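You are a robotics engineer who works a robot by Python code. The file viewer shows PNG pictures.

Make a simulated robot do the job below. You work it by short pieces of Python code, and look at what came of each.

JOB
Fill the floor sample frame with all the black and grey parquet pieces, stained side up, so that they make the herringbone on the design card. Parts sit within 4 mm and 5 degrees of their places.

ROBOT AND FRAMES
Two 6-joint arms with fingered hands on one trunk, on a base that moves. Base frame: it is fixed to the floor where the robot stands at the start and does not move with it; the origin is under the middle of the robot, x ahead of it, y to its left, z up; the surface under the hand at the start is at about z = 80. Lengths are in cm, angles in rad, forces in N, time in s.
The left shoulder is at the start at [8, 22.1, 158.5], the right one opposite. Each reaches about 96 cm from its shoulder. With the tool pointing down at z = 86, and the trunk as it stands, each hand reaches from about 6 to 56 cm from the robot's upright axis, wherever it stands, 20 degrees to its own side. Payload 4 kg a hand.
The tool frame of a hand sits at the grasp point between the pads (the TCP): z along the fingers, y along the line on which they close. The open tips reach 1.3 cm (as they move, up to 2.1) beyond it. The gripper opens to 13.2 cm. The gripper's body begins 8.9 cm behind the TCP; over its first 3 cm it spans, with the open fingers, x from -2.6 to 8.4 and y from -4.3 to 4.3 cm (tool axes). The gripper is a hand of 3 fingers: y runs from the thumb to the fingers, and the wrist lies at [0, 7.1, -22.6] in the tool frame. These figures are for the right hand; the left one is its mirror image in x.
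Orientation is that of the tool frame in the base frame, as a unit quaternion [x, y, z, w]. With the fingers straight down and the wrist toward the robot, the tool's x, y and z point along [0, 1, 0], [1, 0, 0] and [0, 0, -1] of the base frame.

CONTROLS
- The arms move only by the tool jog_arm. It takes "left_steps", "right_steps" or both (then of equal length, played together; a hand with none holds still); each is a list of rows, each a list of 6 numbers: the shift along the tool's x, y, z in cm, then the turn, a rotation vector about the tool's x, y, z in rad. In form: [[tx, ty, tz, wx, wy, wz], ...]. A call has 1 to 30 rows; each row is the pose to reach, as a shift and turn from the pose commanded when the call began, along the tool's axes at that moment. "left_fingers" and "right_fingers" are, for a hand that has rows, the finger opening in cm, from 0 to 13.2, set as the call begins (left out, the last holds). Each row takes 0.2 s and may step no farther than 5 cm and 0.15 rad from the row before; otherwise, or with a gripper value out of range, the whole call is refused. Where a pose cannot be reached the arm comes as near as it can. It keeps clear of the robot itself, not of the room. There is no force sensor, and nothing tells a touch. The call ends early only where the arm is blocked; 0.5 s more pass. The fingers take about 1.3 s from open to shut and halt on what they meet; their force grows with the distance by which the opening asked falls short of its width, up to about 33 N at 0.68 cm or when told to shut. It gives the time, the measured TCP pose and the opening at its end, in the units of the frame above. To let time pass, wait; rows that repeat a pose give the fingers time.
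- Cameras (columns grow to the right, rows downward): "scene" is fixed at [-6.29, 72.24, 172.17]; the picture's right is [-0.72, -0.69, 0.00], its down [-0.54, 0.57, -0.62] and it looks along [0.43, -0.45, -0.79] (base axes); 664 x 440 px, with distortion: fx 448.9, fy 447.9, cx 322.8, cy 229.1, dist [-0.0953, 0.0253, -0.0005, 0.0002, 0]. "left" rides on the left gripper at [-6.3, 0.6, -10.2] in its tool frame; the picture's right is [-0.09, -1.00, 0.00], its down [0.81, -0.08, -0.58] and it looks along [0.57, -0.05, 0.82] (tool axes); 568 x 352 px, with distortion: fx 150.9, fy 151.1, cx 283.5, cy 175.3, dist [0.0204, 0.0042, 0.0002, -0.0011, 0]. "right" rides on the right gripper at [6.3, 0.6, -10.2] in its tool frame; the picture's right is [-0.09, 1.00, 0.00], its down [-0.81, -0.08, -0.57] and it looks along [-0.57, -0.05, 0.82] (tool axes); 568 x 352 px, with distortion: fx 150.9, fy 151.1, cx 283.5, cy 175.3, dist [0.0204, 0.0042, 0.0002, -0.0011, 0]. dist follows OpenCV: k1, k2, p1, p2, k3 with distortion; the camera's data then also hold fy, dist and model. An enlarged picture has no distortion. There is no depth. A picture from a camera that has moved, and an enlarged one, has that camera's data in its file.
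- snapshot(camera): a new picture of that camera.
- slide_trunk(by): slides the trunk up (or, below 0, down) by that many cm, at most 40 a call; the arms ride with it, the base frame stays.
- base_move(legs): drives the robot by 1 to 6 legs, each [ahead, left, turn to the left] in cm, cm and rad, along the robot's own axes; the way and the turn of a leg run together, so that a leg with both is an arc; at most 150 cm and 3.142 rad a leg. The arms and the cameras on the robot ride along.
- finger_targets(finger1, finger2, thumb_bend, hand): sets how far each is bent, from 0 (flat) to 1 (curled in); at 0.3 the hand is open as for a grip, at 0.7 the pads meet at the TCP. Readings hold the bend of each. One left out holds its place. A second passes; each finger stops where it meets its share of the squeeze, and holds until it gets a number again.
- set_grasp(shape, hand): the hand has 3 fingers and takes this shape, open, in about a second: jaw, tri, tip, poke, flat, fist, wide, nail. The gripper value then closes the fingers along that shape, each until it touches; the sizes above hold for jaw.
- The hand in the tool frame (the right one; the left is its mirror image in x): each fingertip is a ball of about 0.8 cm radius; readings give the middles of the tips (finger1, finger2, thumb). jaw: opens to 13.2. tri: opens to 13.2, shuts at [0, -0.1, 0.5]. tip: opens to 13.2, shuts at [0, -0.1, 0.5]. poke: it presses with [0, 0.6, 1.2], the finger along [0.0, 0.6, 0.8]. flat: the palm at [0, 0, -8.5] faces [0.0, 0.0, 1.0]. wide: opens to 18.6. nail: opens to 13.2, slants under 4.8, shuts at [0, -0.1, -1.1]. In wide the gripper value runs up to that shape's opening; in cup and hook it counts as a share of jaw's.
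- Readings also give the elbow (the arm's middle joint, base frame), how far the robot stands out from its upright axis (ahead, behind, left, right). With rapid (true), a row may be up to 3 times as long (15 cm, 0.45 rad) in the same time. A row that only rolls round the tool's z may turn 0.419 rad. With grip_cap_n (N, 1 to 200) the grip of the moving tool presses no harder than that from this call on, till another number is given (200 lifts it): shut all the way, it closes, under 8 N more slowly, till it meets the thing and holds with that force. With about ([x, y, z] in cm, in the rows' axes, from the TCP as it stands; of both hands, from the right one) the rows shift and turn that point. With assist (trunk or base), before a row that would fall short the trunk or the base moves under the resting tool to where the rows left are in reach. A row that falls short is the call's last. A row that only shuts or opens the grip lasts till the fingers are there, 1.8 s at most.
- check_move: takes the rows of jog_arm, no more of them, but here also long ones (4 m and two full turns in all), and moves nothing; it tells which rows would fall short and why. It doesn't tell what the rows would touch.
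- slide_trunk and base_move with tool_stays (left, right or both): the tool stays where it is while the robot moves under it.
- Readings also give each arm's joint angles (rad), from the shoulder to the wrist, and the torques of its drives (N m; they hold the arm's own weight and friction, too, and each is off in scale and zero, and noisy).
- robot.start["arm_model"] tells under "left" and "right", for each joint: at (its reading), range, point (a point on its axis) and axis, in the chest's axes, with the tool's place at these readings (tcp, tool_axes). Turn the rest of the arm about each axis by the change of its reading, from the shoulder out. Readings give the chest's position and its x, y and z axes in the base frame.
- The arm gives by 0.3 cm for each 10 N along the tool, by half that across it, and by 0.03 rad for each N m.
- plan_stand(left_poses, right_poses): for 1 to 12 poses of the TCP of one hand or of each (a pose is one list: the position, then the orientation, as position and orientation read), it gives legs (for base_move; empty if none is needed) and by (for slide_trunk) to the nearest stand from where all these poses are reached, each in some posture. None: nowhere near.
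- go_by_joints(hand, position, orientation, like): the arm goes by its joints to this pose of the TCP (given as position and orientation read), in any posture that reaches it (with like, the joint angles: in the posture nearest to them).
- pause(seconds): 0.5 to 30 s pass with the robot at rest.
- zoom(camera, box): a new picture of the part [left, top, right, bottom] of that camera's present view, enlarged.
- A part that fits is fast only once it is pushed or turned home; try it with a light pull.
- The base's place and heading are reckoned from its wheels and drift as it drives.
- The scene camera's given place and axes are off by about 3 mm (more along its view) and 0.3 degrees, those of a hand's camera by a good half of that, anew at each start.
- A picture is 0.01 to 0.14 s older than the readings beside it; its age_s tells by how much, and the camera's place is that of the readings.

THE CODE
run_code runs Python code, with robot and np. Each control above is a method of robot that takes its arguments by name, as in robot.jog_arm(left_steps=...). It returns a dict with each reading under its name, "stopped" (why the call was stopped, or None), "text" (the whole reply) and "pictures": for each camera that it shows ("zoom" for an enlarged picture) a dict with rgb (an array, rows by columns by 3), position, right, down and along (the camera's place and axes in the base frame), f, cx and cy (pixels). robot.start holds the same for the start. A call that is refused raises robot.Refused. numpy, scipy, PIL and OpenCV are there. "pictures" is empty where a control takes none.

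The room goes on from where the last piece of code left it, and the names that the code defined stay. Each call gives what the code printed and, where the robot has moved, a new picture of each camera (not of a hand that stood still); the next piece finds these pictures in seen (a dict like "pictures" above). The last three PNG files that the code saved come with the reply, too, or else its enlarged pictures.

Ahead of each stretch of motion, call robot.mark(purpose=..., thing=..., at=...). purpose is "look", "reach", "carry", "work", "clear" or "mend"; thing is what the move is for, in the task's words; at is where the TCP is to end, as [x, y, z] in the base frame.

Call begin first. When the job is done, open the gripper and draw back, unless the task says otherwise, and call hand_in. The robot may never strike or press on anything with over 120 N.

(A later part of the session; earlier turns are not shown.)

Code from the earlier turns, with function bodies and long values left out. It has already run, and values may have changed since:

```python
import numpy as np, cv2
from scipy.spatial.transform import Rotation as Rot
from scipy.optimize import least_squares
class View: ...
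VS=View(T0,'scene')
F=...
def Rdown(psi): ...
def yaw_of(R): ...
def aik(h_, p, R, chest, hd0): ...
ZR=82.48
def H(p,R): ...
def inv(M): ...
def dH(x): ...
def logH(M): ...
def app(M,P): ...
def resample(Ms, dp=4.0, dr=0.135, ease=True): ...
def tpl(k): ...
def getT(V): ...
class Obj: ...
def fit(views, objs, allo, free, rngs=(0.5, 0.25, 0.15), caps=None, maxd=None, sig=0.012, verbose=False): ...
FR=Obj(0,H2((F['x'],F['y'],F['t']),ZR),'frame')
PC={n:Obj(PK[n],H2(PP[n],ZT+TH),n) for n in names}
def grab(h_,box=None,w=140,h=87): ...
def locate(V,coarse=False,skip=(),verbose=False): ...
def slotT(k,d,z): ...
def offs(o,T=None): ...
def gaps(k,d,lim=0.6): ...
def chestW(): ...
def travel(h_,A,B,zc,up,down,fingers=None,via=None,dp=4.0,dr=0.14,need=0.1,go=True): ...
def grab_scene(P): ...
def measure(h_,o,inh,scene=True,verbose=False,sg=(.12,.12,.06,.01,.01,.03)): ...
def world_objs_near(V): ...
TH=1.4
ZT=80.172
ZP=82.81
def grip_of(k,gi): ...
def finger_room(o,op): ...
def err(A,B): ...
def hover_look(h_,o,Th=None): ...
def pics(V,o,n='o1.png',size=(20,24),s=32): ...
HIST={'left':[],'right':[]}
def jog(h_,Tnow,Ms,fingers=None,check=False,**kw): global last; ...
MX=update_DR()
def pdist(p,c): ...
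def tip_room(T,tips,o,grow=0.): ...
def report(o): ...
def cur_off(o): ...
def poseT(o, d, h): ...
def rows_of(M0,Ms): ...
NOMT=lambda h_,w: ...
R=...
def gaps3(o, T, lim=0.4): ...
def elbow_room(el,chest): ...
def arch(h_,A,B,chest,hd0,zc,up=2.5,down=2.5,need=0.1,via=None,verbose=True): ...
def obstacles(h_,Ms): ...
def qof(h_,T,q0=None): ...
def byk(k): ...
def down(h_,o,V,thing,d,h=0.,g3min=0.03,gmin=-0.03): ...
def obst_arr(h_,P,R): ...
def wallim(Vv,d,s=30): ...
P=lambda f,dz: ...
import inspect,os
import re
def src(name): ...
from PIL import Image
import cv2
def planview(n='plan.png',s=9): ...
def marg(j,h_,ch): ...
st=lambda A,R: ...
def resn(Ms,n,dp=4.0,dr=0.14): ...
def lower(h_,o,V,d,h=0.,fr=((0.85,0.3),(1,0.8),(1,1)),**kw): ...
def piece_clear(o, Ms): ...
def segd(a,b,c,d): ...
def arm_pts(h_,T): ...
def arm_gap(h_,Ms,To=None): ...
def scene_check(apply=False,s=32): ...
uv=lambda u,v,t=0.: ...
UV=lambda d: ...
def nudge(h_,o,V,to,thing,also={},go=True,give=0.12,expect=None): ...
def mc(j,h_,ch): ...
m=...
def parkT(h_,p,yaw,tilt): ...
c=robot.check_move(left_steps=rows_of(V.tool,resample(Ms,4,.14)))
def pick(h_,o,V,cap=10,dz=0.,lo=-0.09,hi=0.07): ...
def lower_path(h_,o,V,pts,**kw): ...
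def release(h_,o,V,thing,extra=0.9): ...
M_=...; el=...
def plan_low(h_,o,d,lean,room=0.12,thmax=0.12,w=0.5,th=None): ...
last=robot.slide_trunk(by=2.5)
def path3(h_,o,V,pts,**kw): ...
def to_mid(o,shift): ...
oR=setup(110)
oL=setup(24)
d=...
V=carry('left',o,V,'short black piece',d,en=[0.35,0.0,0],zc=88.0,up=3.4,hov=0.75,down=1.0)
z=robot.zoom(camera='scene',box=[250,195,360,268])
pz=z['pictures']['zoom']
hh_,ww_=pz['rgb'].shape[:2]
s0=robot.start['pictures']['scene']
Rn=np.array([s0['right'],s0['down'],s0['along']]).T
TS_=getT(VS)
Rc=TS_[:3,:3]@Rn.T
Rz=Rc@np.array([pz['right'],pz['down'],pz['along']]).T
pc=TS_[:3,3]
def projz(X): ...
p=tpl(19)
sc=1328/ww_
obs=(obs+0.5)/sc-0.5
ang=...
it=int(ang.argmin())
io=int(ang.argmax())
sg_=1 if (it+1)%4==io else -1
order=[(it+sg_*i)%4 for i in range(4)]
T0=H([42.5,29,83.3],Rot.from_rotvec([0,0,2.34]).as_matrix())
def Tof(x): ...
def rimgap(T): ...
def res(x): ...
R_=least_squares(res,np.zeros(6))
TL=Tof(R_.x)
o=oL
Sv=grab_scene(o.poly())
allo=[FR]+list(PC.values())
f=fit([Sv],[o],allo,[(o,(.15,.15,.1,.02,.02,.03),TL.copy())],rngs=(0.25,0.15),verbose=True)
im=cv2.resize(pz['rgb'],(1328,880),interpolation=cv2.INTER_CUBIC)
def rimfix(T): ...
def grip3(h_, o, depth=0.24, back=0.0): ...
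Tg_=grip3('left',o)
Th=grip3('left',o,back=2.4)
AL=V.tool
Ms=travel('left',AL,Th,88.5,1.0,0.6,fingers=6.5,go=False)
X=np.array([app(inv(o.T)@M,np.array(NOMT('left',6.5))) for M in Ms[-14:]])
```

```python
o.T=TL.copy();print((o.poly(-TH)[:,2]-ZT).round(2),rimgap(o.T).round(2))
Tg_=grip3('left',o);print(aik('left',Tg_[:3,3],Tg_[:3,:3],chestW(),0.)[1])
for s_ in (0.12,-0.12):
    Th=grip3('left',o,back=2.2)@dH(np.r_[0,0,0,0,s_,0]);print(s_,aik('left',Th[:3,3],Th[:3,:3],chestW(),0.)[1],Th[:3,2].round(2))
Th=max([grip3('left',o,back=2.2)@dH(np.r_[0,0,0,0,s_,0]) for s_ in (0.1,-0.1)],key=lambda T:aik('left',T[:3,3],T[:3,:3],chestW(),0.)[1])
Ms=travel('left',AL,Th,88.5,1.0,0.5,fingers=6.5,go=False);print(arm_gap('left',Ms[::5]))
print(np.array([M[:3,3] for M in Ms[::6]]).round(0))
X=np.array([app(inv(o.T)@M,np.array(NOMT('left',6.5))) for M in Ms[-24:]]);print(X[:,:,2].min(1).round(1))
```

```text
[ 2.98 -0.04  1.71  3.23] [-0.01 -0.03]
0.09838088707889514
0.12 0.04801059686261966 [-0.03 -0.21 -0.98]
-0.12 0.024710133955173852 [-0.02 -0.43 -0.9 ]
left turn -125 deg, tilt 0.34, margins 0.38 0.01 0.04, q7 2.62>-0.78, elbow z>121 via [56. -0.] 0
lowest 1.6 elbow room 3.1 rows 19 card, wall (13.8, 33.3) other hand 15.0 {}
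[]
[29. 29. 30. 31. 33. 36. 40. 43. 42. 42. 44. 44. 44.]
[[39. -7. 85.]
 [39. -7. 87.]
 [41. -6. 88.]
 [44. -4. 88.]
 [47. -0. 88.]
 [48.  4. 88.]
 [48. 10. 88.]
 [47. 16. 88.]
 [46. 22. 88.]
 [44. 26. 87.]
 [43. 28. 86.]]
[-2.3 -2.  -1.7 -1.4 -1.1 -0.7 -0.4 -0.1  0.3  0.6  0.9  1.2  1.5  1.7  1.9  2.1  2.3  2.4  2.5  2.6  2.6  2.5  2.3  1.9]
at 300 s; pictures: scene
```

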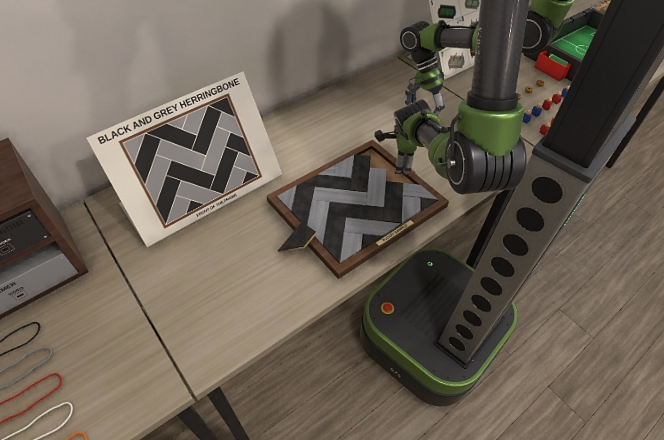

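```python
Th=max([grip3('left',o,back=2.3)@dH(np.r_[0,0,0,s_,0,0]) for s_ in (0.07,-0.07)],key=lambda T:aik('left',T[:3,3],T[:3,:3],chestW(),0.)[1])
Ms=arch('left',AL,Th,chestW(),0.,89.,1.0,0.7)
def tips_to_piece(h_,o,Ms,op):
    out=[]
    for M in Ms:
        X=app(inv(o.T)@M,np.array(NOMT(h_,op)));out.append(min(np.hypot(max(pdist(tpl(o.k),x[:2]),0),max(x[2],0))-0.9 for x in X))
    return np.round(out,1)
tp=tips_to_piece('left',o,Ms,6.5);print(tp[-22:])
if tp.min()>0.9:
    robot.mark(purpose='mend',thing='short black piece',at=Tg_[:3,3].tolist())
    travel('left',AL,Th,89.,1.0,0.7,fingers=6.5)
    def look3(h_,o,sg=(.1,.1,.08,.015,.015,.02)):
        V=grab(h_);f=locate(V);Sv=grab_scene(o.poly());allo=[FR]+list(PC.values());p0=o.T.copy()
        f2=fit([V,Sv],world_objs_near(V)+[o],allo,[(V,[.2,.2,.12,.003,.003,.004],V.prior),(o,sg,p0)],rngs=(0.25,0.15),only={id(Sv):[o]});V.tool=getT(V)@inv(MX[h_]);V.O=f2['O'];V.Sv=Sv
        print('piece moved',f2['x'][1].round(3),'sd',f2['sd'][1].round(3),[(x['V'].name[0],x['i'],len(x['r']),round(float(np.median(x['r'])),3)) for x in f2['O'] if x['o'] is o])
        print('bottom z',(o.poly(-TH)[:,2]-ZT).round(2),'rim gap',rimgap(o.T).round(2),'tips in piece',app(inv(o.T)@V.tool,np.array(NOMT(h_,last[h_+'_grip_width']))).round(2).tolist());return V
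    V=look3('left',o);print(err(V.tool,Th));pics(V,o)
```

```text
left turn -123 deg, tilt 0.32, margins 0.38 0.02 0.06, q7 2.62>-0.87, elbow z>121 via [64. 17.] 0
[5.6 4.8 4.  3.3 2.7 2.3 1.9 1.7 1.5 1.5 1.6 1.7 1.8 1.8 1.9 2.  2.1 2.2 2.2 2.2 2.1 1.6]
left turn -123 deg, tilt 0.32, margins 0.38 0.02 0.06, q7 2.62>-0.87, elbow z>121 via [64. 17.] 0
lowest 1.5 elbow room 3.4 rows 19 card, wall (12.0, 32.1) other hand 15.3 {}
locate left n 133 med 0.003 sd [0.0558 0.0271 0.0118 0.0017 0.0019 0.0006] world-read [-0.215  0.168 -0.045] [ 0.0007 -0.0001  0.0053]
piece moved [ 0.036  0.053  0.095 -0.027  0.005 -0.017] sd [0.013 0.009 0.019 0.005 0.007 0.003] [('l', 0, 36, 0.001), ('l', 1, 24, -0.001), ('l', 2, 17, 0.002), ('l', 3, 17, -0.007), ('s', 0, 19, -0.002), ('s', 1, 24, 0.0), ('s', 2, 4, 0.003), ('s', 3, 10, 0.013)]
bottom z [ 3.17 -0.09  1.81  3.44] rim gap [-0.15 -0.16] tips in piece [[-3.69, -1.74, 2.32], [-1.97, -3.41, 2.38], [2.86, 3.27, 1.7]]
[ 0.078  0.107  0.049 -0.002  0.006 -0.002]
at 304 s; pictures: scene, left, o1.png
```

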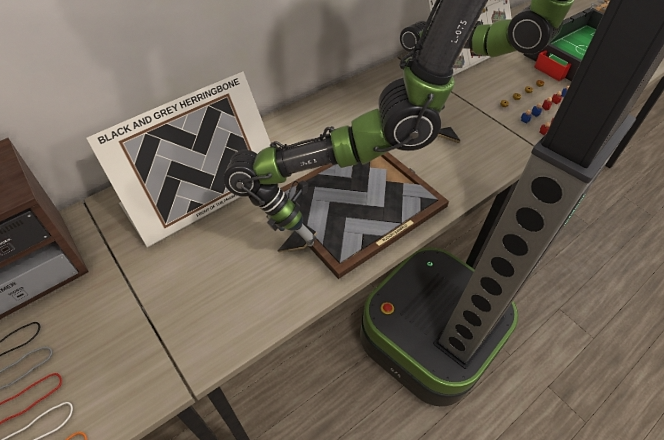

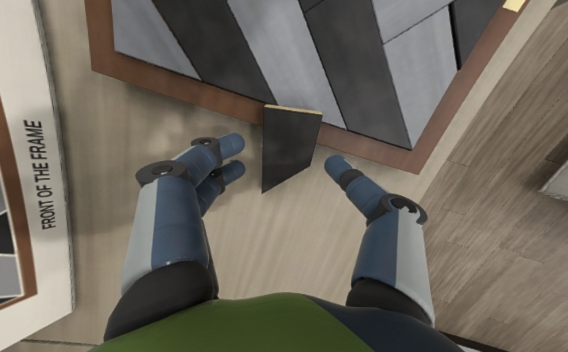

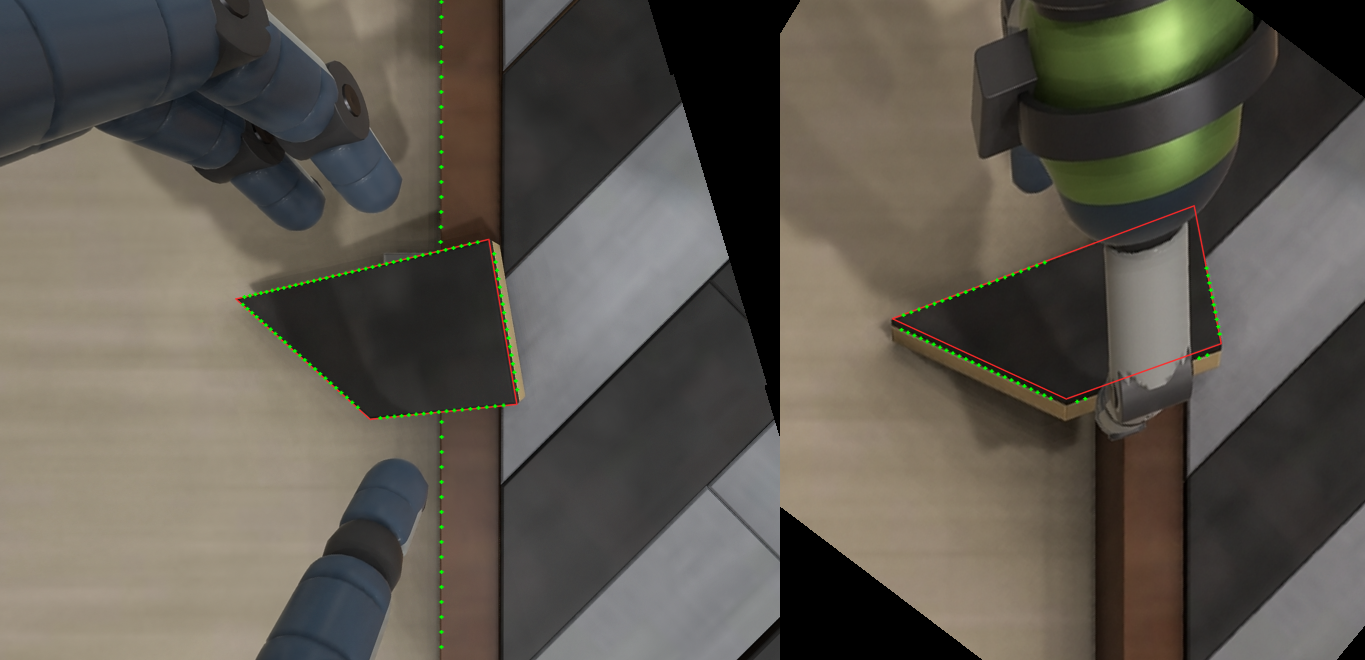

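```python
Tg_=grip3('left',o,depth=0.25);print(aik('left',Tg_[:3,3],Tg_[:3,:3],chestW(),0.)[1],tip_room(Tg_,NOMT('left',6.5),o),tip_room(Tg_,NOMT('left',4.42),o))
A=V.tool;dd=logH(inv(A)@Tg_)
jog('left',A,[A@dH(dd*np.array([a,a,s,s,a,a])) for a,s in ((0.7,0.35),(1,0.8),(1,1))],check=True)
V=look3('left',o,sg=(.05,.05,.04,.006,.006,.01));print(err(V.tool,Tg_));pics(V,o)
```

```text
0.09432888735218303 [0.54 0.46 0.33] [0.47 0.5  0.4 ]
locate left n 118 med 0.009 sd [0.0597 0.0255 0.0127 0.0018 0.0021 0.0006] world-read [-0.143  0.066  0.052] [0.     0.0023 0.0069]
piece moved [ 0.009 -0.021 -0.018 -0.001 -0.001  0.002] sd [0.012 0.008 0.016 0.003 0.005 0.002] [('l', 0, 36, -0.001), ('l', 1, 24, -0.002), ('l', 2, 17, 0.001), ('l', 3, 17, -0.001), ('s', 0, 14, 0.004), ('s', 1, 24, 0.002), ('s', 2, 4, 0.002), ('s', 3, 10, 0.002)]
bottom z [ 3.16 -0.11  1.79  3.43] rim gap [-0.13 -0.14] tips in piece [[-3.61, -1.72, -0.23], [-1.9, -3.42, -0.22], [3.01, 3.23, -0.28]]
[-0.011  0.073 -0.052  0.002 -0.002  0.005]
at 305 s; pictures: scene, left, o1.png
```

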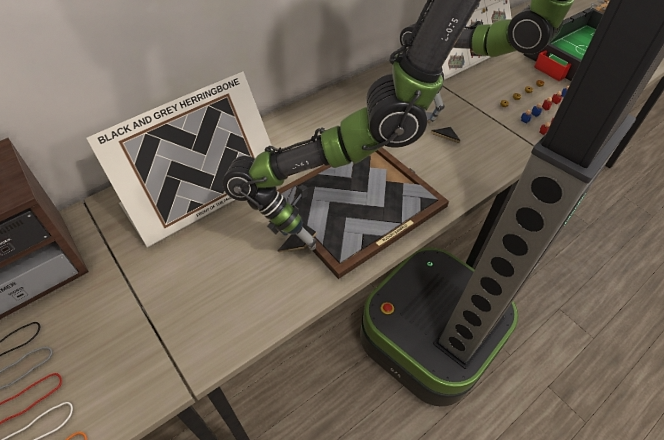

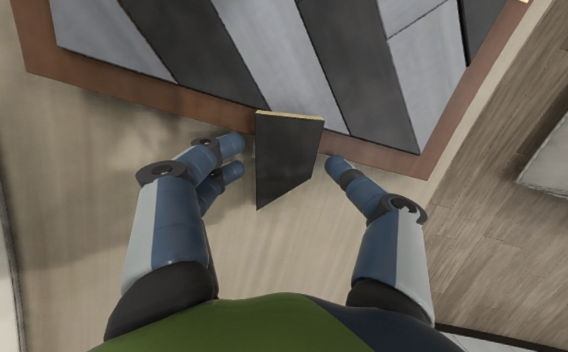

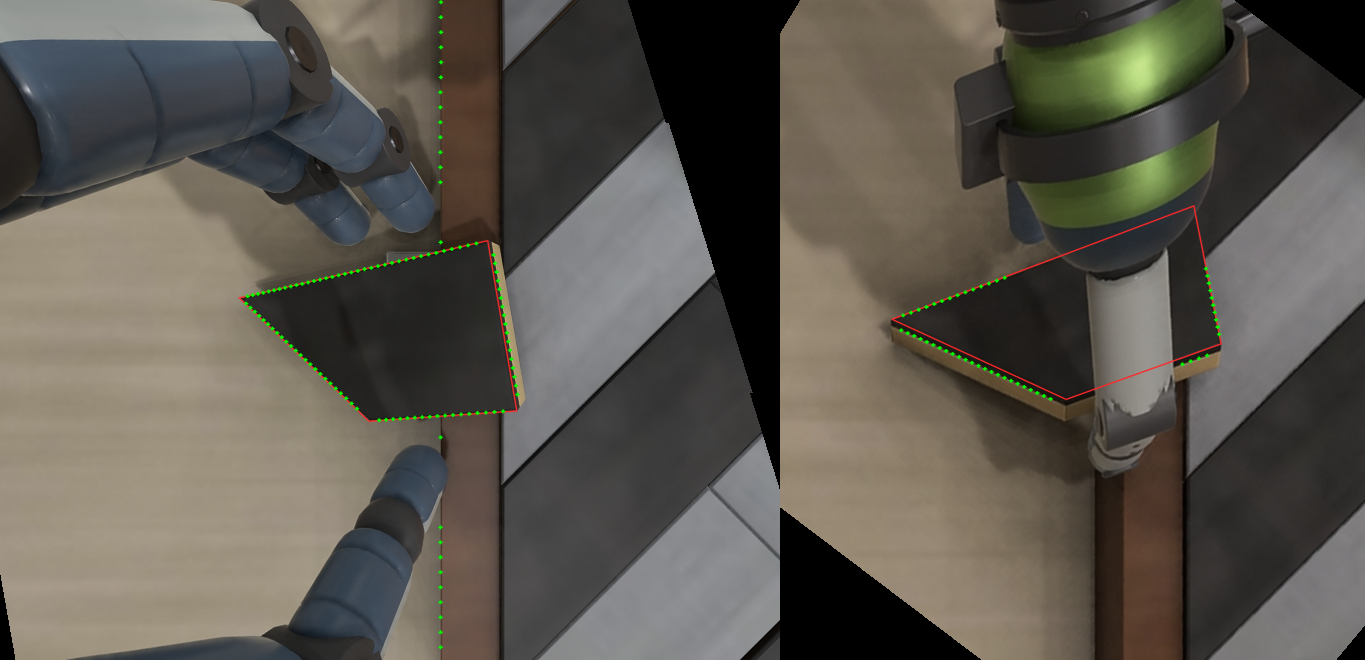

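```python
Tb=V.tool;jog('left',Tb,[Tb],fingers=0.0,grip_cap_n=10);o.held=True
V=look3('left',o,sg=(.2,.2,.08,.015,.015,.04));o.inh=inv(V.tool)@o.T
print('grip',last['left_grip_width'],'read tips',app(inv(o.inh),np.array(last['left_fingertips'])).round(2).tolist());pics(V,o)
```

```text
locate left n 120 med 0.009 sd [0.06   0.0247 0.0124 0.0018 0.0021 0.0006] world-read [-0.143  0.061  0.054] [-0.0011  0.0023  0.0073]
piece moved [ 0.001  0.031  0.033 -0.006  0.002 -0.011] sd [0.014 0.009 0.02  0.005 0.007 0.003] [('l', 0, 21, -0.001), ('l', 1, 24, -0.001), ('l', 2, 9, 0.001), ('l', 3, 17, -0.0), ('s', 0, 13, 0.002), ('s', 1, 24, 0.001), ('s', 2, 3, -0.0), ('s', 3, 10, 0.002)]
bottom z [ 3.21 -0.11  1.82  3.49] rim gap [-0.18 -0.18] tips in piece [[-2.87, -0.97, -0.3], [-1.15, -2.64, -0.27], [2.22, 2.53, -0.33]]
grip 4.36 read tips [[-2.93, -1.01, -0.34], [-1.14, -2.67, -0.32], [2.15, 2.57, -0.36]]
at 307 s; pictures: scene, left, o1.png
```

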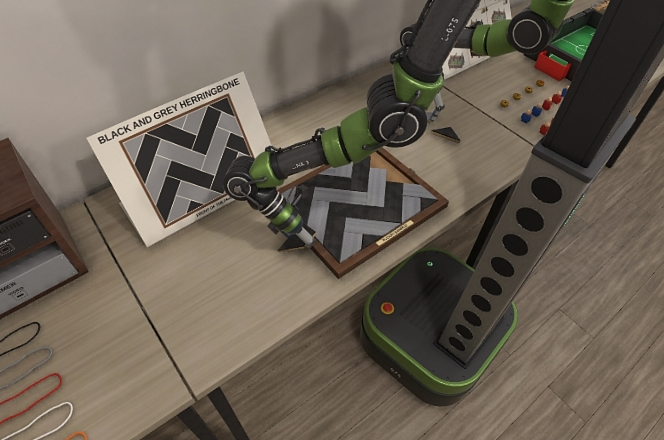

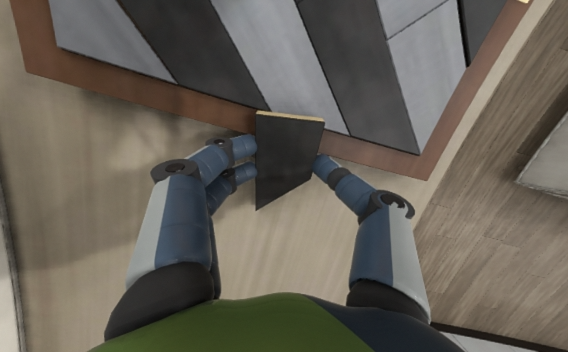

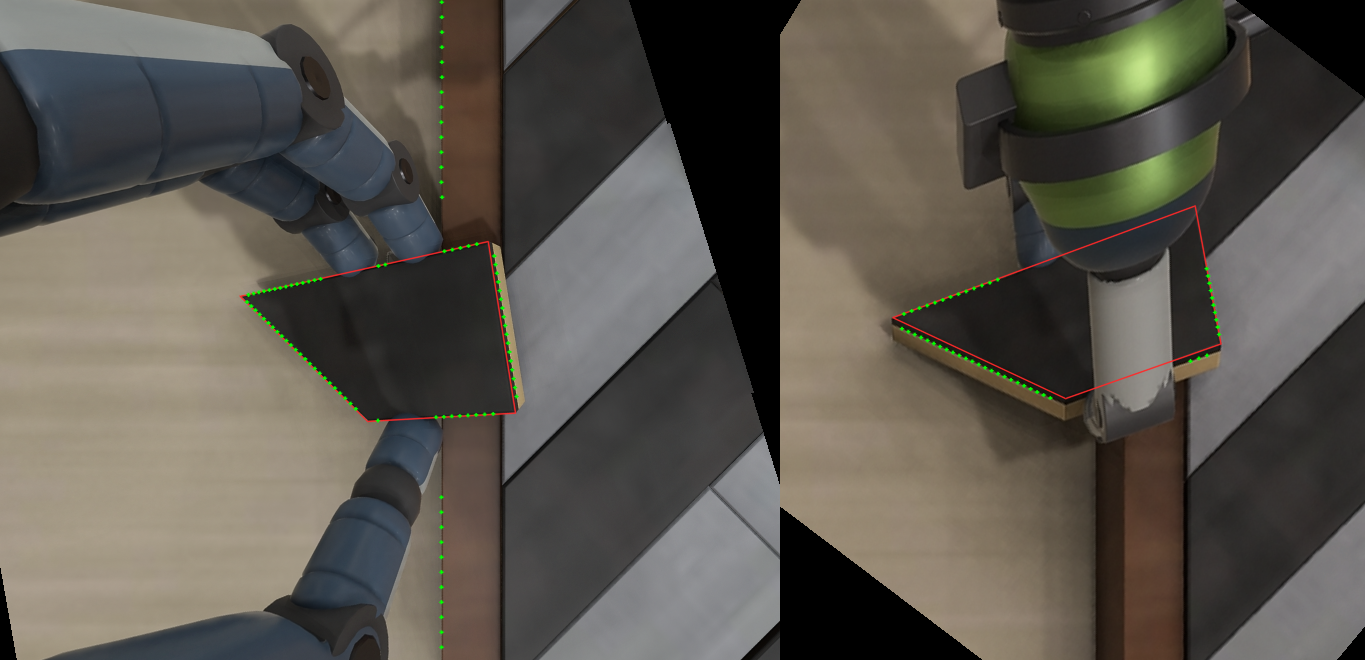

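```python
d=uv(-0.1,-0.02);o.lean=np.array([1,1])/2**.5;plan_low('left',o,d,[1,1],room=0.06)
o.theta=0.001;o.clear=1.25
Th=poseT(o,[0.35,0.0,0],0.75)@inv(o.inh);A=V.tool
Mid=parkT('left',A[:3,3]+[0.3,-0.3,3.2],np.degrees(yaw_of(A))+3,0.14)
dd=logH(inv(A)@Mid);Ms1=[A]+[H(A[:3,3]+(Mid[:3,3]-A[:3,3])*s,A[:3,:3]@Rot.from_rotvec(dd[3:]*max(0,(s-0.15)/0.85)).as_matrix()) for s in np.linspace(0.05,1,20)]
Ms2=arch('left',Mid,Th,chestW(),0.,89.,0.0,1.0);Ms=Ms1+Ms2[2:]
M_=np.array(Ms);q,m,el=aik('left',M_[:,:3,3],M_[:,:3,:3],chestW(),0.);print(m[::4].round(2),elbow_room(el,chestW()).min())
def piece_low(o,Ms):
    p=tpl(o.k);P=np.array([np.r_[p[i]+(p[(i+1)%len(p)]-p[i])*s,-TH] for i in range(len(p)) for s in np.linspace(0,1,9)[:-1]]);out=[]
    for M in Ms:
        X=app(inv(FR.T)@M@o.inh,P);dx=np.maximum(np.abs(X[:,0])-F['W']/2,np.abs(X[:,1])-F['H']/2)
        out.append(min(np.hypot(np.maximum(dx-F['rw'],0),np.maximum(X[:,2],0)).min(),np.hypot(np.maximum(dx,0),np.maximum(X[:,2]-0.33,0)).min(),(X[:,2]+ZR-ZT).min()))
    return np.round(out,1)
print(piece_low(o,Ms)[::2]);R=resample(Ms,3.2,0.13);print(len(R),piece_low(o,R),arm_gap('left',Ms[::8]),obstacles('left',Ms))
c=robot.check_move(left_steps=rows_of(A,R));print(c['text'][:200])
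```

```text
Traceback (most recent call last):
  File "code184", line 1, in <module>
    d=uv(-0.1,-0.02);o.lean=np.array([1,1])/2**.5;plan_low('left',o,d,[1,1],room=0.06)
                                                  ~~~~~~~~^^^^^^^^^^^^^^^^^^^^^^^^^^^^
  File "code162", line 5, in plan_low
    T=tiltT(o,d,clear,t)@inv(o.inh);r=tip_room(T,tips,o);r2=tip_room(T,tips,o,0.55)
      ~~~~~^^^^^^^^^^^^^
TypeError: 'numpy.ndarray' object is not callable
at 307 s; pictures: none, as the robot has not moved
```

```python
import types
def names(c): return set(c.co_names)|set().union(*[names(k) for k in c.co_consts if isinstance(k,types.CodeType)])
mine=['Rz','Rn','Rc','pc','res','obs','sc','st','p','ang','it','io','order','T0','TL','TS_','Tof','tp','R_','s0','pz','z','f','X','Ms','A','B','Th','c','q','m','el','r0','ch','cl','th','hs','dd','im','TR','P_','PL','AL','AR','S_','rem','J','e','g','s','r','n','d','h_','j','k','t','u','v','x','y','a','b','a_','g_','E','Sv','allo','Tb','M_','RL','RR','cache','mc','plans','uv','UV','pl','bx','by','via','q2','m2','el2','Tp','Tg_','l','i']
import dis
def gl(c):
    out={i.argval for i in dis.get_instructions(c) if i.opname in('LOAD_GLOBAL','LOAD_NAME')}
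    for k in c.co_consts:
        if isinstance(k,types.CodeType): out|=gl(k)
    return out
fs={n:f for n,f in list(globals().items()) if isinstance(f,types.FunctionType) and f.__globals__ is globals()}
for cls in (View,Obj):
    for n,f in vars(cls).items():
        if isinstance(f,types.FunctionType): fs[cls.__name__+'.'+n]=f
use={}
for n,f in fs.items():
    for g_n in gl(f.__code__):
        if g_n in mine: use.setdefault(g_n,[]).append(n)
print(use)
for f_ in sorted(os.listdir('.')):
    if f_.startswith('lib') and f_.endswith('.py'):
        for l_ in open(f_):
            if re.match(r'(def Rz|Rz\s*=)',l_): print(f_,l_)
```

```text
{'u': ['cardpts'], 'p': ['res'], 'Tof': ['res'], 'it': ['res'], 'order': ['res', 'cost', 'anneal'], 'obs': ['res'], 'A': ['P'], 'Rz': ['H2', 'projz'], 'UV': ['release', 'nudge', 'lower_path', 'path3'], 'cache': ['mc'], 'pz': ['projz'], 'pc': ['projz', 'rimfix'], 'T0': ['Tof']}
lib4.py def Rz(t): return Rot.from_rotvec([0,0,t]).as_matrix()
at 307 s; pictures: none, as the robot has not moved
```

```python
def Rz(t): return Rot.from_rotvec([0,0,t]).as_matrix()
d=uv(-0.1,-0.02);o.lean=np.array([1,1])/2**.5;plan_low('left',o,d,[1,1],room=0.06)
o.theta=0.001;o.clear=1.25
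Th=poseT(o,[0.35,0.0,0],0.75)@inv(o.inh);A=V.tool
Mid=parkT('left',A[:3,3]+[0.3,-0.3,3.2],np.degrees(yaw_of(A))+3,0.14)
dd=logH(inv(A)@Mid);Ms1=[A]+[H(A[:3,3]+(Mid[:3,3]-A[:3,3])*s,A[:3,:3]@Rot.from_rotvec(dd[3:]*max(0,(s-0.15)/0.85)).as_matrix()) for s in np.linspace(0.05,1,20)]
Ms2=arch('left',Mid,Th,chestW(),0.,89.,0.0,1.0);Ms=Ms1+Ms2[2:]
M_=np.array(Ms);q,m,el=aik('left',M_[:,:3,3],M_[:,:3,:3],chestW(),0.);print(m[::4].round(2),elbow_room(el,chestW()).min())
def piece_low(o,Ms):
    p=tpl(o.k);P=np.array([np.r_[p[i]+(p[(i+1)%len(p)]-p[i])*s,-TH] for i in range(len(p)) for s in np.linspace(0,1,9)[:-1]]);out=[]
    for M in Ms:
        X=app(inv(FR.T)@M@o.inh,P);dx=np.maximum(np.abs(X[:,0])-F['W']/2,np.abs(X[:,1])-F['H']/2)
        out.append(min(np.hypot(np.maximum(dx-F['rw'],0),np.maximum(X[:,2],0)).min(),np.hypot(np.maximum(dx,0),np.maximum(X[:,2]-0.33,0)).min(),(X[:,2]+ZR-ZT).min()))
    return np.round(out,1)
print(piece_low(o,Ms)[::2]);R=resample(Ms,3.2,0.13);print(len(R),piece_low(o,R),arm_gap('left',Ms[::8]),obstacles('left',Ms))
c=robot.check_move(left_steps=rows_of(A,R));print(c['text'][:200])
```

```text
theta 0.041 low edge 1.02 high edge 1.21 (rim 1.07, tops 1.40) tip room [0.07 0.09 0.15] [0.11 0.13 0.  ] q [-0.66 -0.46 -0.    1.66  0.28 -0.62  2.69] margin 0.31 3D {'r': 0.162, 15: -0.047, 14: 0.042, 18: -0.033} flat {'r': 0.163, 15: -0.053, 14: 0.042, 18: -0.039}
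left turn 123 deg, tilt 0.19, margins 0.16 0.11 0.32, q7 -0.50>2.68, elbow z>121 via [47.  1.] 0
[0.1  0.08 0.08 0.1  0.13 0.16 0.14 0.12 0.12 0.14 0.19 0.25 0.34 0.45 0.59 0.71 0.69 0.68 0.66 0.49 0.31] 3.284573394861601
[-0.1  0.2  0.7  1.   1.2  1.5  1.6  1.8  1.9  2.   2.1  2.4  2.6  2.8  3.   3.1  3.3  3.4  3.6  3.8  3.9  4.   4.1  4.2  4.3  4.2  4.2  4.2  4.2  4.2  4.2  4.2  4.   3.9  3.6  3.4  3.1  2.8  2.5
  2.1  1.6]
23 [0.8 1.4 1.8 2.  2.6 3.  3.3 3.5 3.8 4.  4.1 4.2 4.3 4.2 4.2 4.2 4.2 4.1 3.8 3.3 2.7 1.5 0.6] [44. 44. 44. 43. 43. 43. 42. 36. 32. 30. 29.] (16.5, 33.6)
every row is in reach
left fingertips at the last pose, as now bent (base frame): [[37.7, -4.0, 84.5], [35.8, -5.4, 84.5], [40.3, -9.6, 84.4]]
at 307 s; pictures: scene
```

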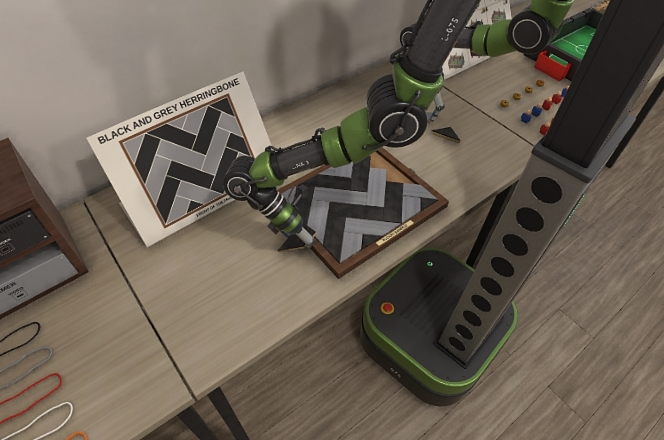

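```python
robot.mark(purpose='carry',thing='short black piece',at=(poseT(o,d,0)@inv(o.inh))[:3,3].tolist())
jog('left',A,R,check=True);print('grip',last['left_grip_width'])
if last['left_grip_width']>4:
    V=measure('left',o,o.inh.copy());print('  hover err',err(V.tool,Th),'tips',app(inv(o.inh),np.array(NOMT('left',4.4)))[:,2].round(2));pics(V,o)
```

```text
grip 4.36
locate left n 284 med 0.006 sd [0.0162 0.0081 0.009  0.0005 0.0008 0.0004] world-read [-0.289 -0.023  0.045] [-0.0008 -0.0028  0.0046]
  piece: hand-only [ 0.395 -0.219 -0.005] scene pts 44 edges [('l', 0, 14, 0.0), ('l', 2, 6, -0.001), ('l', 3, 17, 0.001), ('s', 0, 15, -0.0), ('s', 1, 14, -0.001), ('s', 3, 17, -0.001)] slip [-0.02  -0.014 -0.02  -0.001 -0.004 -0.   ] grip 4.36
  flat offset [ 0.398 -0.227 -0.005] corners over floor [1.98 2.   1.98 1.97] gaps {'r': -0.326, 15: 0.189, 14: 0.506, 18: 0.179}
  tip room [0.8  0.82 1.  ]
  hover err [-0.218 -0.035  0.     0.002  0.001 -0.005] tips [-0.27 -0.25 -0.32]
at 312 s; pictures: scene, left, o1.png
```

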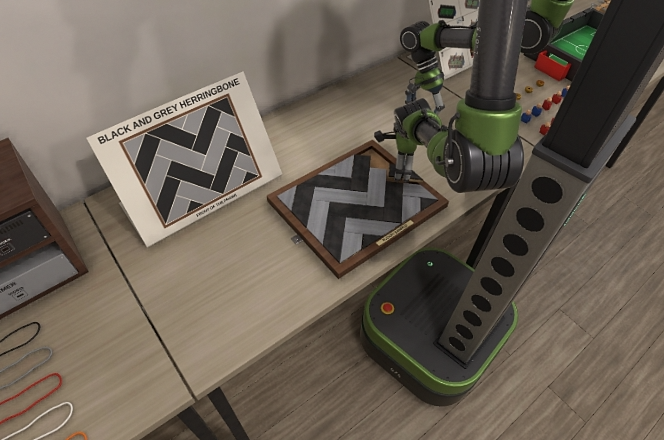

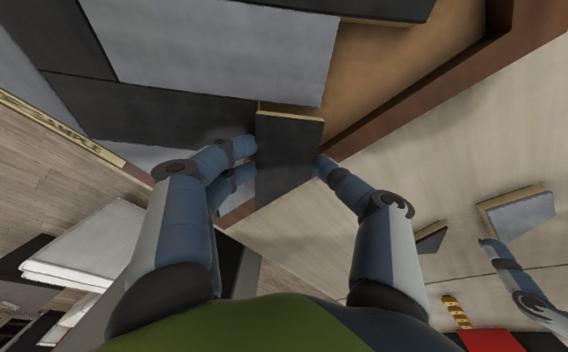

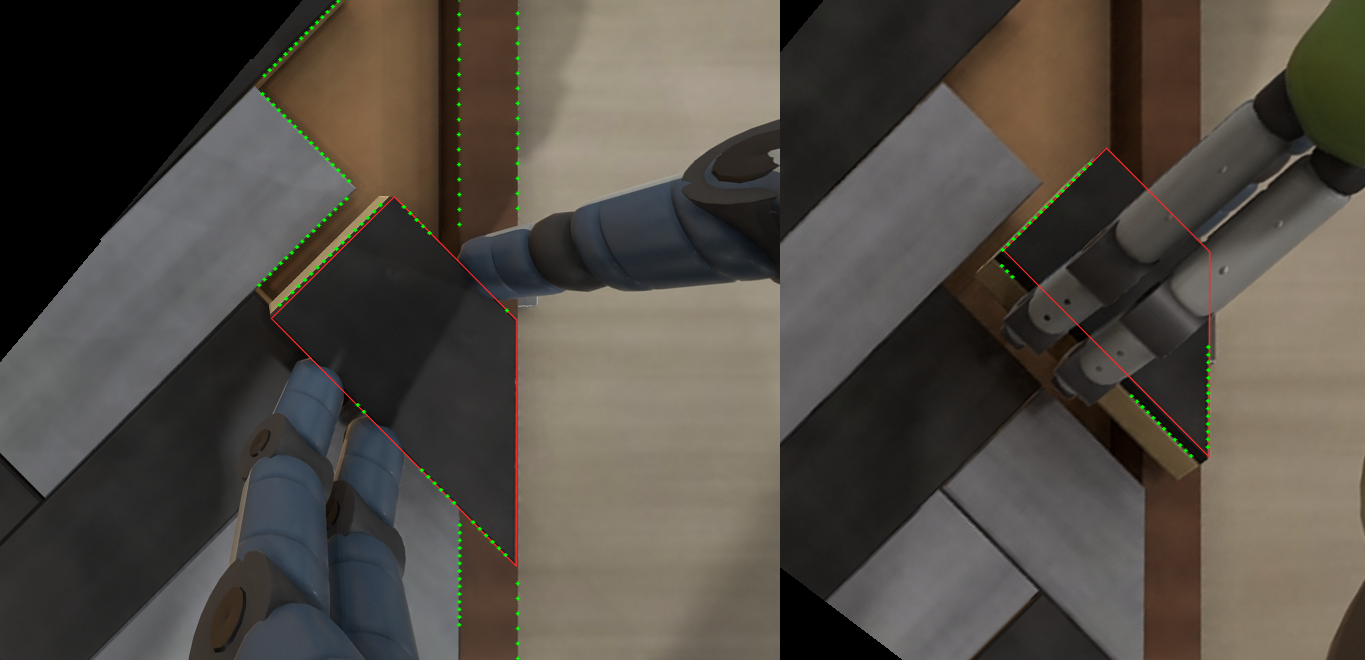

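```python
d=uv(-0.11,-0.015);plan_low('left',o,d,[1,1],room=0.06);cl,th=o.clear,o.theta
V=path3('left',o,V,[([0.3,-0.08,0],1.6,0),([0.22,-0.03,0],1.25,0),(d+[0.03,0.0,0],1.23,0),(d,(1.23+cl)/2,th/2),(d,cl+0.02,th)])
u19=UV(cur_off(o))[0]
for k_ in (15,18):
    q_=byk(k_);w_=UV(offs(q_));q_.T=slotT(k_,uv(min(w_[0],u19+0.055),w_[1],w_[2]),ZP)
report(o);print(gaps3(o,o.T));pics(V,o)
```

```text
theta 0.031 low edge 1.03 high edge 1.18 (rim 1.07, tops 1.40) tip room [0.06 0.07 0.18] [0.09 0.1  0.04] q [-0.65 -0.47 -0.    1.66  0.3  -0.61  2.67] margin 0.33 3D {'r': 0.166, 15: -0.059, 14: 0.047, 18: -0.045} flat {'r': 0.166, 15: -0.063, 14: 0.047, 18: -0.049}
planned tip room [np.float64(0.46), np.float64(0.11), np.float64(0.09), np.float64(0.07), np.float64(0.08)]
locate left n 281 med 0.003 sd [0.0173 0.0073 0.0097 0.0004 0.0008 0.0004] world-read [-0.131 -0.037  0.028] [-0.0019 -0.0023  0.0074]
  piece: hand-only [-0.     0.026  0.003] scene pts 49 edges [('l', 0, 13, -0.001), ('l', 1, 24, -0.006), ('l', 2, 10, -0.0), ('l', 3, 17, 0.002), ('s', 0, 15, -0.001), ('s', 1, 13, 0.006), ('s', 2, 4, 0.022), ('s', 3, 17, -0.005)] slip [ 0.002  0.    -0.001  0.001 -0.002 -0.001] grip 4.36
  flat offset [-0.022 -0.004  0.004] corners over floor [1.16 1.15 1.04 1.04] gaps {'r': 0.079, 15: 0.016, 14: 0.04, 18: 0.047}
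  tip room [-0.07  0.    0.16]
  err [ 0.047 -0.065 -0.027 -0.003 -0.003  0.004] torq [-0.99, 1.91, 0.22, 8.98, 0.18, 0.15, 0.09] 3D {'r': 0.096, 15: 0.017, 14: 0.04, 18: 0.048} uv [-0.018 -0.012  0.004]
  flat offset [-0.022 -0.004  0.004] corners over floor [1.16 1.15 1.04 1.04] gaps {'r': 0.079, 15: 0.016, 14: 0.04, 18: 0.045}
{'r': 0.096, 15: 0.018, 14: 0.04, 18: 0.046}
at 314 s; pictures: scene, left, o1.png
```

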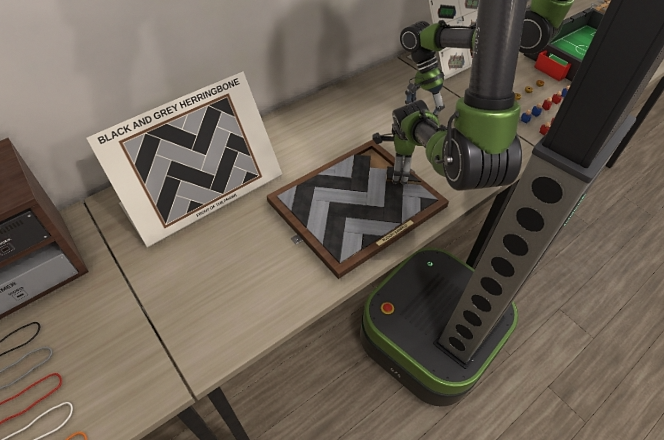

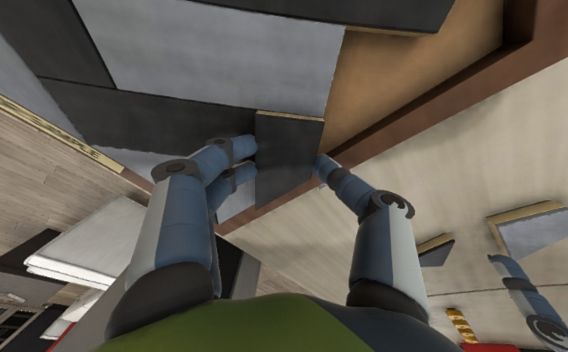

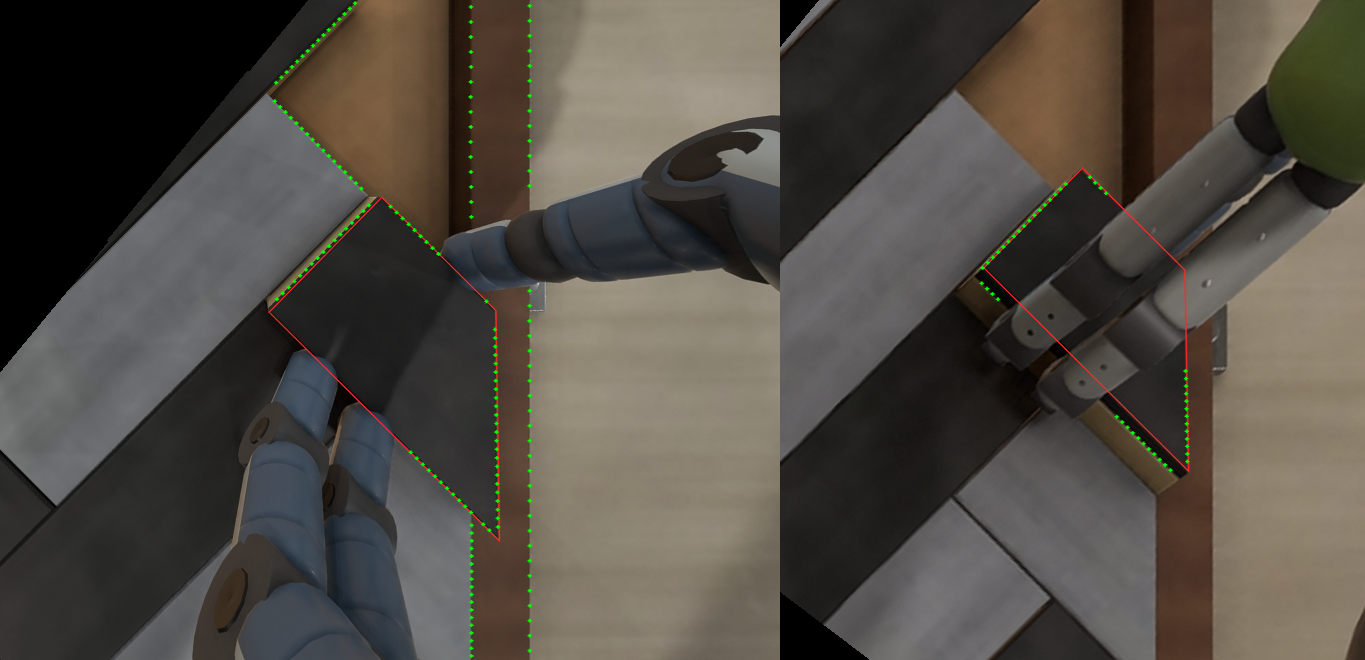

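```python
V=path3('left',o,V,[(uv(-0.12,-0.005,0.0),cl+0.03,th)])
u19=UV(cur_off(o))[0]
for k_ in (15,18):
    q_=byk(k_);w_=UV(offs(q_));q_.T=slotT(k_,uv(min(w_[0],u19+0.055),w_[1],w_[2]),ZP)
g=gaps(19,cur_off(o));print(g)
if g['r']>0.12: V=release('left',o,V,'short black piece')
pics(V,o)
```

```text
planned tip room [np.float64(0.09)]
locate left n 286 med 0.004 sd [0.0171 0.0074 0.0094 0.0004 0.0008 0.0004] world-read [-0.117 -0.023  0.165] [0.0002 0.0008 0.0069]
  piece: hand-only [-0.076 -0.03   0.002] scene pts 49 edges [('l', 0, 13, -0.0), ('l', 1, 24, -0.005), ('l', 2, 10, 0.0), ('l', 3, 17, 0.001), ('s', 0, 15, -0.003), ('s', 1, 13, 0.004), ('s', 2, 4, 0.018), ('s', 3, 17, -0.003)] slip [-0.001  0.002  0.003  0.    -0.002 -0.001] grip 4.36
  flat offset [-0.097 -0.06   0.003] corners over floor [1.19 1.2  1.08 1.08] gaps {'r': 0.16, 15: -0.072, 14: 0.03, 18: -0.049}
  tip room [-0.03  0.04  0.23]
  err [ 0.016  0.015  0.    -0.004 -0.003  0.003] torq [-0.21, 1.33, 0.17, 9.55, 0.28, 0.13, 0.05] 3D {15: -0.068, 14: 0.029, 18: -0.044} uv [-0.11  -0.026  0.003]
{'r': 0.16, 15: 0.004, 14: 0.03, 18: 0.005}
locate left n 260 med 0.003 sd [0.0172 0.0077 0.0098 0.0004 0.0008 0.0004] world-read [-0.12  -0.015  0.163] [ 0.0007 -0.0006  0.0073]
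  free fit: top [ 0.01 -0.03 -0.02  0.  ] sd z [0.037 0.022 0.01 ]
  laid L4 19 sd [0.026 0.01  0.004] edges [('l', 1, 24, 0.002), ('l', 2, 17, 0.001), ('s', 1, 12, -0.003), ('s', 2, 4, -0.0)]
  offset [-0.052 -0.024 -0.004] gaps {'r': 0.126, 15: 0.084, 14: 0.048, 18: 0.054}
  shift on release [ 0.044  0.035 -0.007] uv [-0.054 -0.02  -0.004]
at 315 s; pictures: scene, left, o1.png
```

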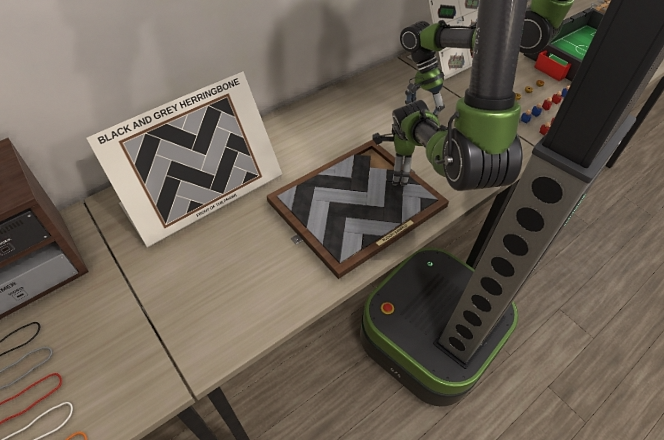

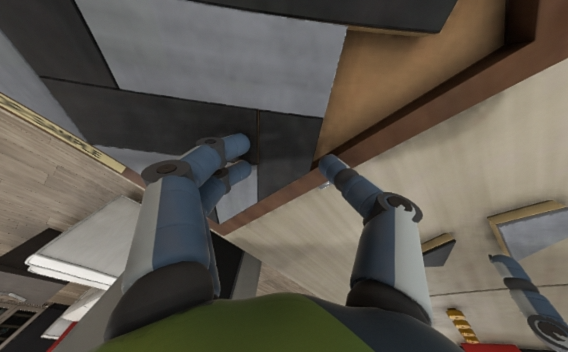

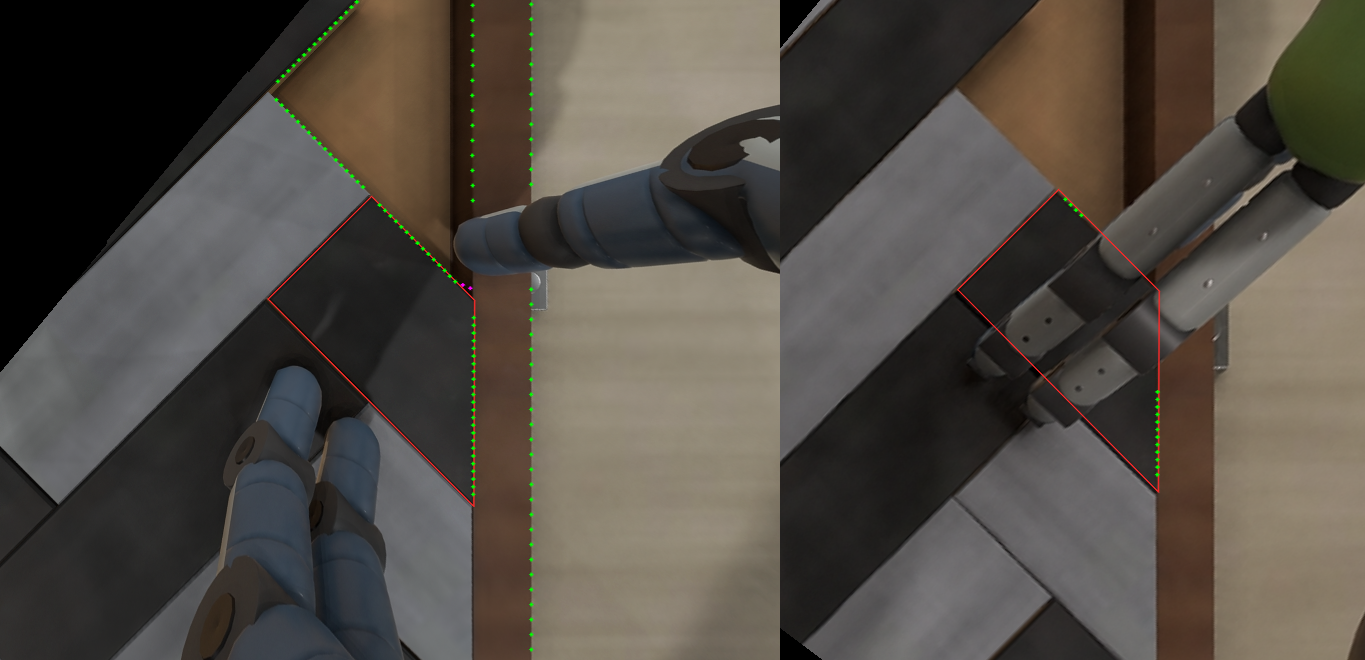

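```python
AL=V.tool
for p_,y_ in (([50,36,96],180),([48,38,96],190),([50,36,98],170),([52,38,95],180)):
    T_=H(p_,Rdown(np.radians(y_)));q,m,el=aik('left',T_[:3,3],T_[:3,:3],chestW(),0.);print(p_,y_,q.round(2),round(float(m),2),el.round(0),elbow_room(el[None],chestW()).round(1),obstacles('left',[T_]))
PL=H([52,38,96.],Rdown(np.radians(175)));MsL=travel('left',AL,PL,90,2.5,0.,go=False);print(arm_gap('left',MsL[::6]))
o=oR;VR=hover_look('right',o);Tg_=grip3('right',o,depth=0.17);print(err(VR.tool,Tg_),aik('right',Tg_[:3,3],Tg_[:3,:3],chestW(),0.)[1],finger_room(o,6.5))
```

```text
[50, 36, 96] 180 [ 0.92 -0.09 -0.    1.71  0.57 -1.22  2.14] 0.79 [ 22.   9. 121.] [12.9] (17.7, 34.2)
[48, 38, 96] 190 [ 0.97 -0.1  -0.    1.72  0.52 -1.16  2.24] 0.76 [ 22.   8. 121.] [12.5] (19.8, 36.7)
[50, 36, 98] 170 [ 0.93 -0.06 -0.    1.74  0.62 -1.37  2.  ] 0.63 [ 23.  10. 121.] [13.9] (18.7, 34.1)
[52, 38, 95] 180 [ 0.91 -0.01 -0.    1.6   0.57 -1.18  2.13] 0.82 [ 24.  11. 121.] [15.7] (15.8, 32.5)
left turn 48 deg, tilt 0.00, margins 0.33 0.28 0.75, q7 2.67>2.06, elbow z>121 via [59. 12.] 0
lowest 2.2 elbow room 3.7 rows 15 card, wall (10.7, 28.4) other hand 15.6 {}
[]
[29. 30. 32. 35. 40. 43. 43. 43. 44. 44. 44.]
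locate right n 161 med 0.003 sd [0.0255 0.0318 0.0277 0.0024 0.0016 0.001 ] world-read [0.115 0.167 0.117] [-0.0012 -0.0023  0.0031]
  piece refit [-0.     0.002 -0.   ] 94 0.003
[-0.006 -0.037  2.154 -0.001  0.022  0.001] 0.14951067021817188 1.94
at 315 s; pictures: scene, 3308_zoom.png, 3309_zoom.png, 3310_zoom.png
```

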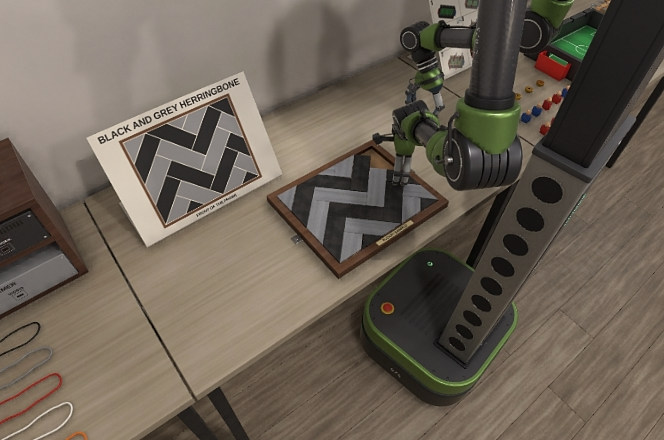

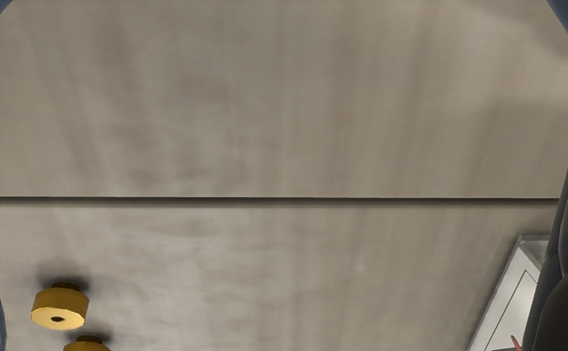

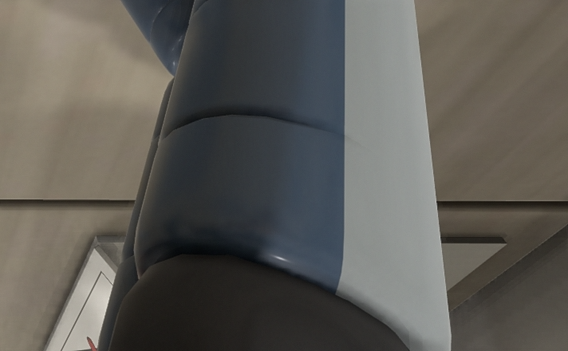

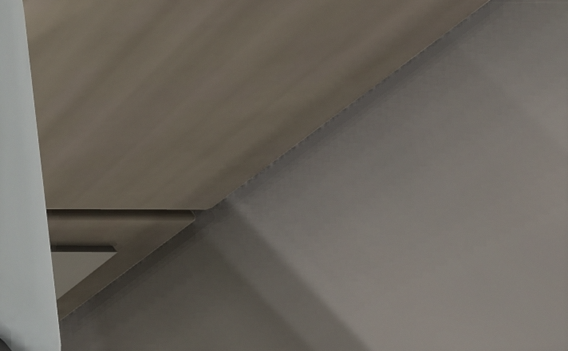

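```python
GP=app(FR.T,np.array([[x_,y_,0.3] for x_ in np.linspace(-17,17,7) for y_ in np.linspace(-13.6,13.6,5)]))
def sight(h_,T):
    P=arm_pts(h_,T)+[T[:3,3]];rad=[7,6,5,4.5];t=np.linspace(0,1,15)[:,None];best=99
    for i in range(4):
        Q=P[i]+(P[i+1]-P[i])*t;D=GP-pc;D/=np.linalg.norm(D,axis=1)[:,None];W_=Q-pc;best=min(best,np.linalg.norm(np.cross(W_[:,None],D[None]),axis=-1).min()-rad[i])
    return round(float(best),1)
out=[]
for x_ in (46,50,54,58,62):
    for y_ in (16,20,24,28,32):
        for z_ in (98,104,110):
            for yw in (130,150,170):
                T_=H([x_,y_,z_*1.],Rdown(np.radians(yw)));q,m,el=aik('left',T_[:3,3],T_[:3,:3],chestW(),0.)
                if m>0.15 and q[6]>0 and elbow_room(el[None],chestW())[0]>4: out.append((sight('left',T_),x_,y_,z_,yw,round(float(m),2),round(float(q[6]),1),obstacles('left',[T_])[0]))
out.sort(key=lambda r:-min(r[0],1)*100-r[2]+0.5*r[3]);print(*out[:12],sep='\n')
```

```text
(1.0, 62, 32, 104, 150, 0.47, 2.0, 11.5)
(1.3, 62, 32, 104, 170, 0.66, 2.3, 11.2)
(1.0, 62, 28, 98, 130, 0.43, 1.7, 8.4)
(1.0, 62, 28, 98, 170, 0.67, 2.3, 7.5)
(1.5, 46, 32, 110, 170, 0.33, 2.2, 27.8)
(1.0, 50, 32, 110, 150, 0.18, 2.0, 24.7)
(1.8, 50, 32, 110, 170, 0.38, 2.3, 24.5)
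(1.1, 54, 32, 110, 150, 0.23, 2.0, 21.3)
(1.7, 54, 32, 110, 170, 0.42, 2.3, 21.1)
(1.2, 58, 32, 110, 150, 0.28, 2.1, 18.0)
(1.7, 58, 32, 110, 170, 0.46, 2.4, 17.7)
(1.4, 62, 32, 110, 170, 0.51, 2.4, 14.4)
at 315 s; pictures: none, as the robot has not moved
```

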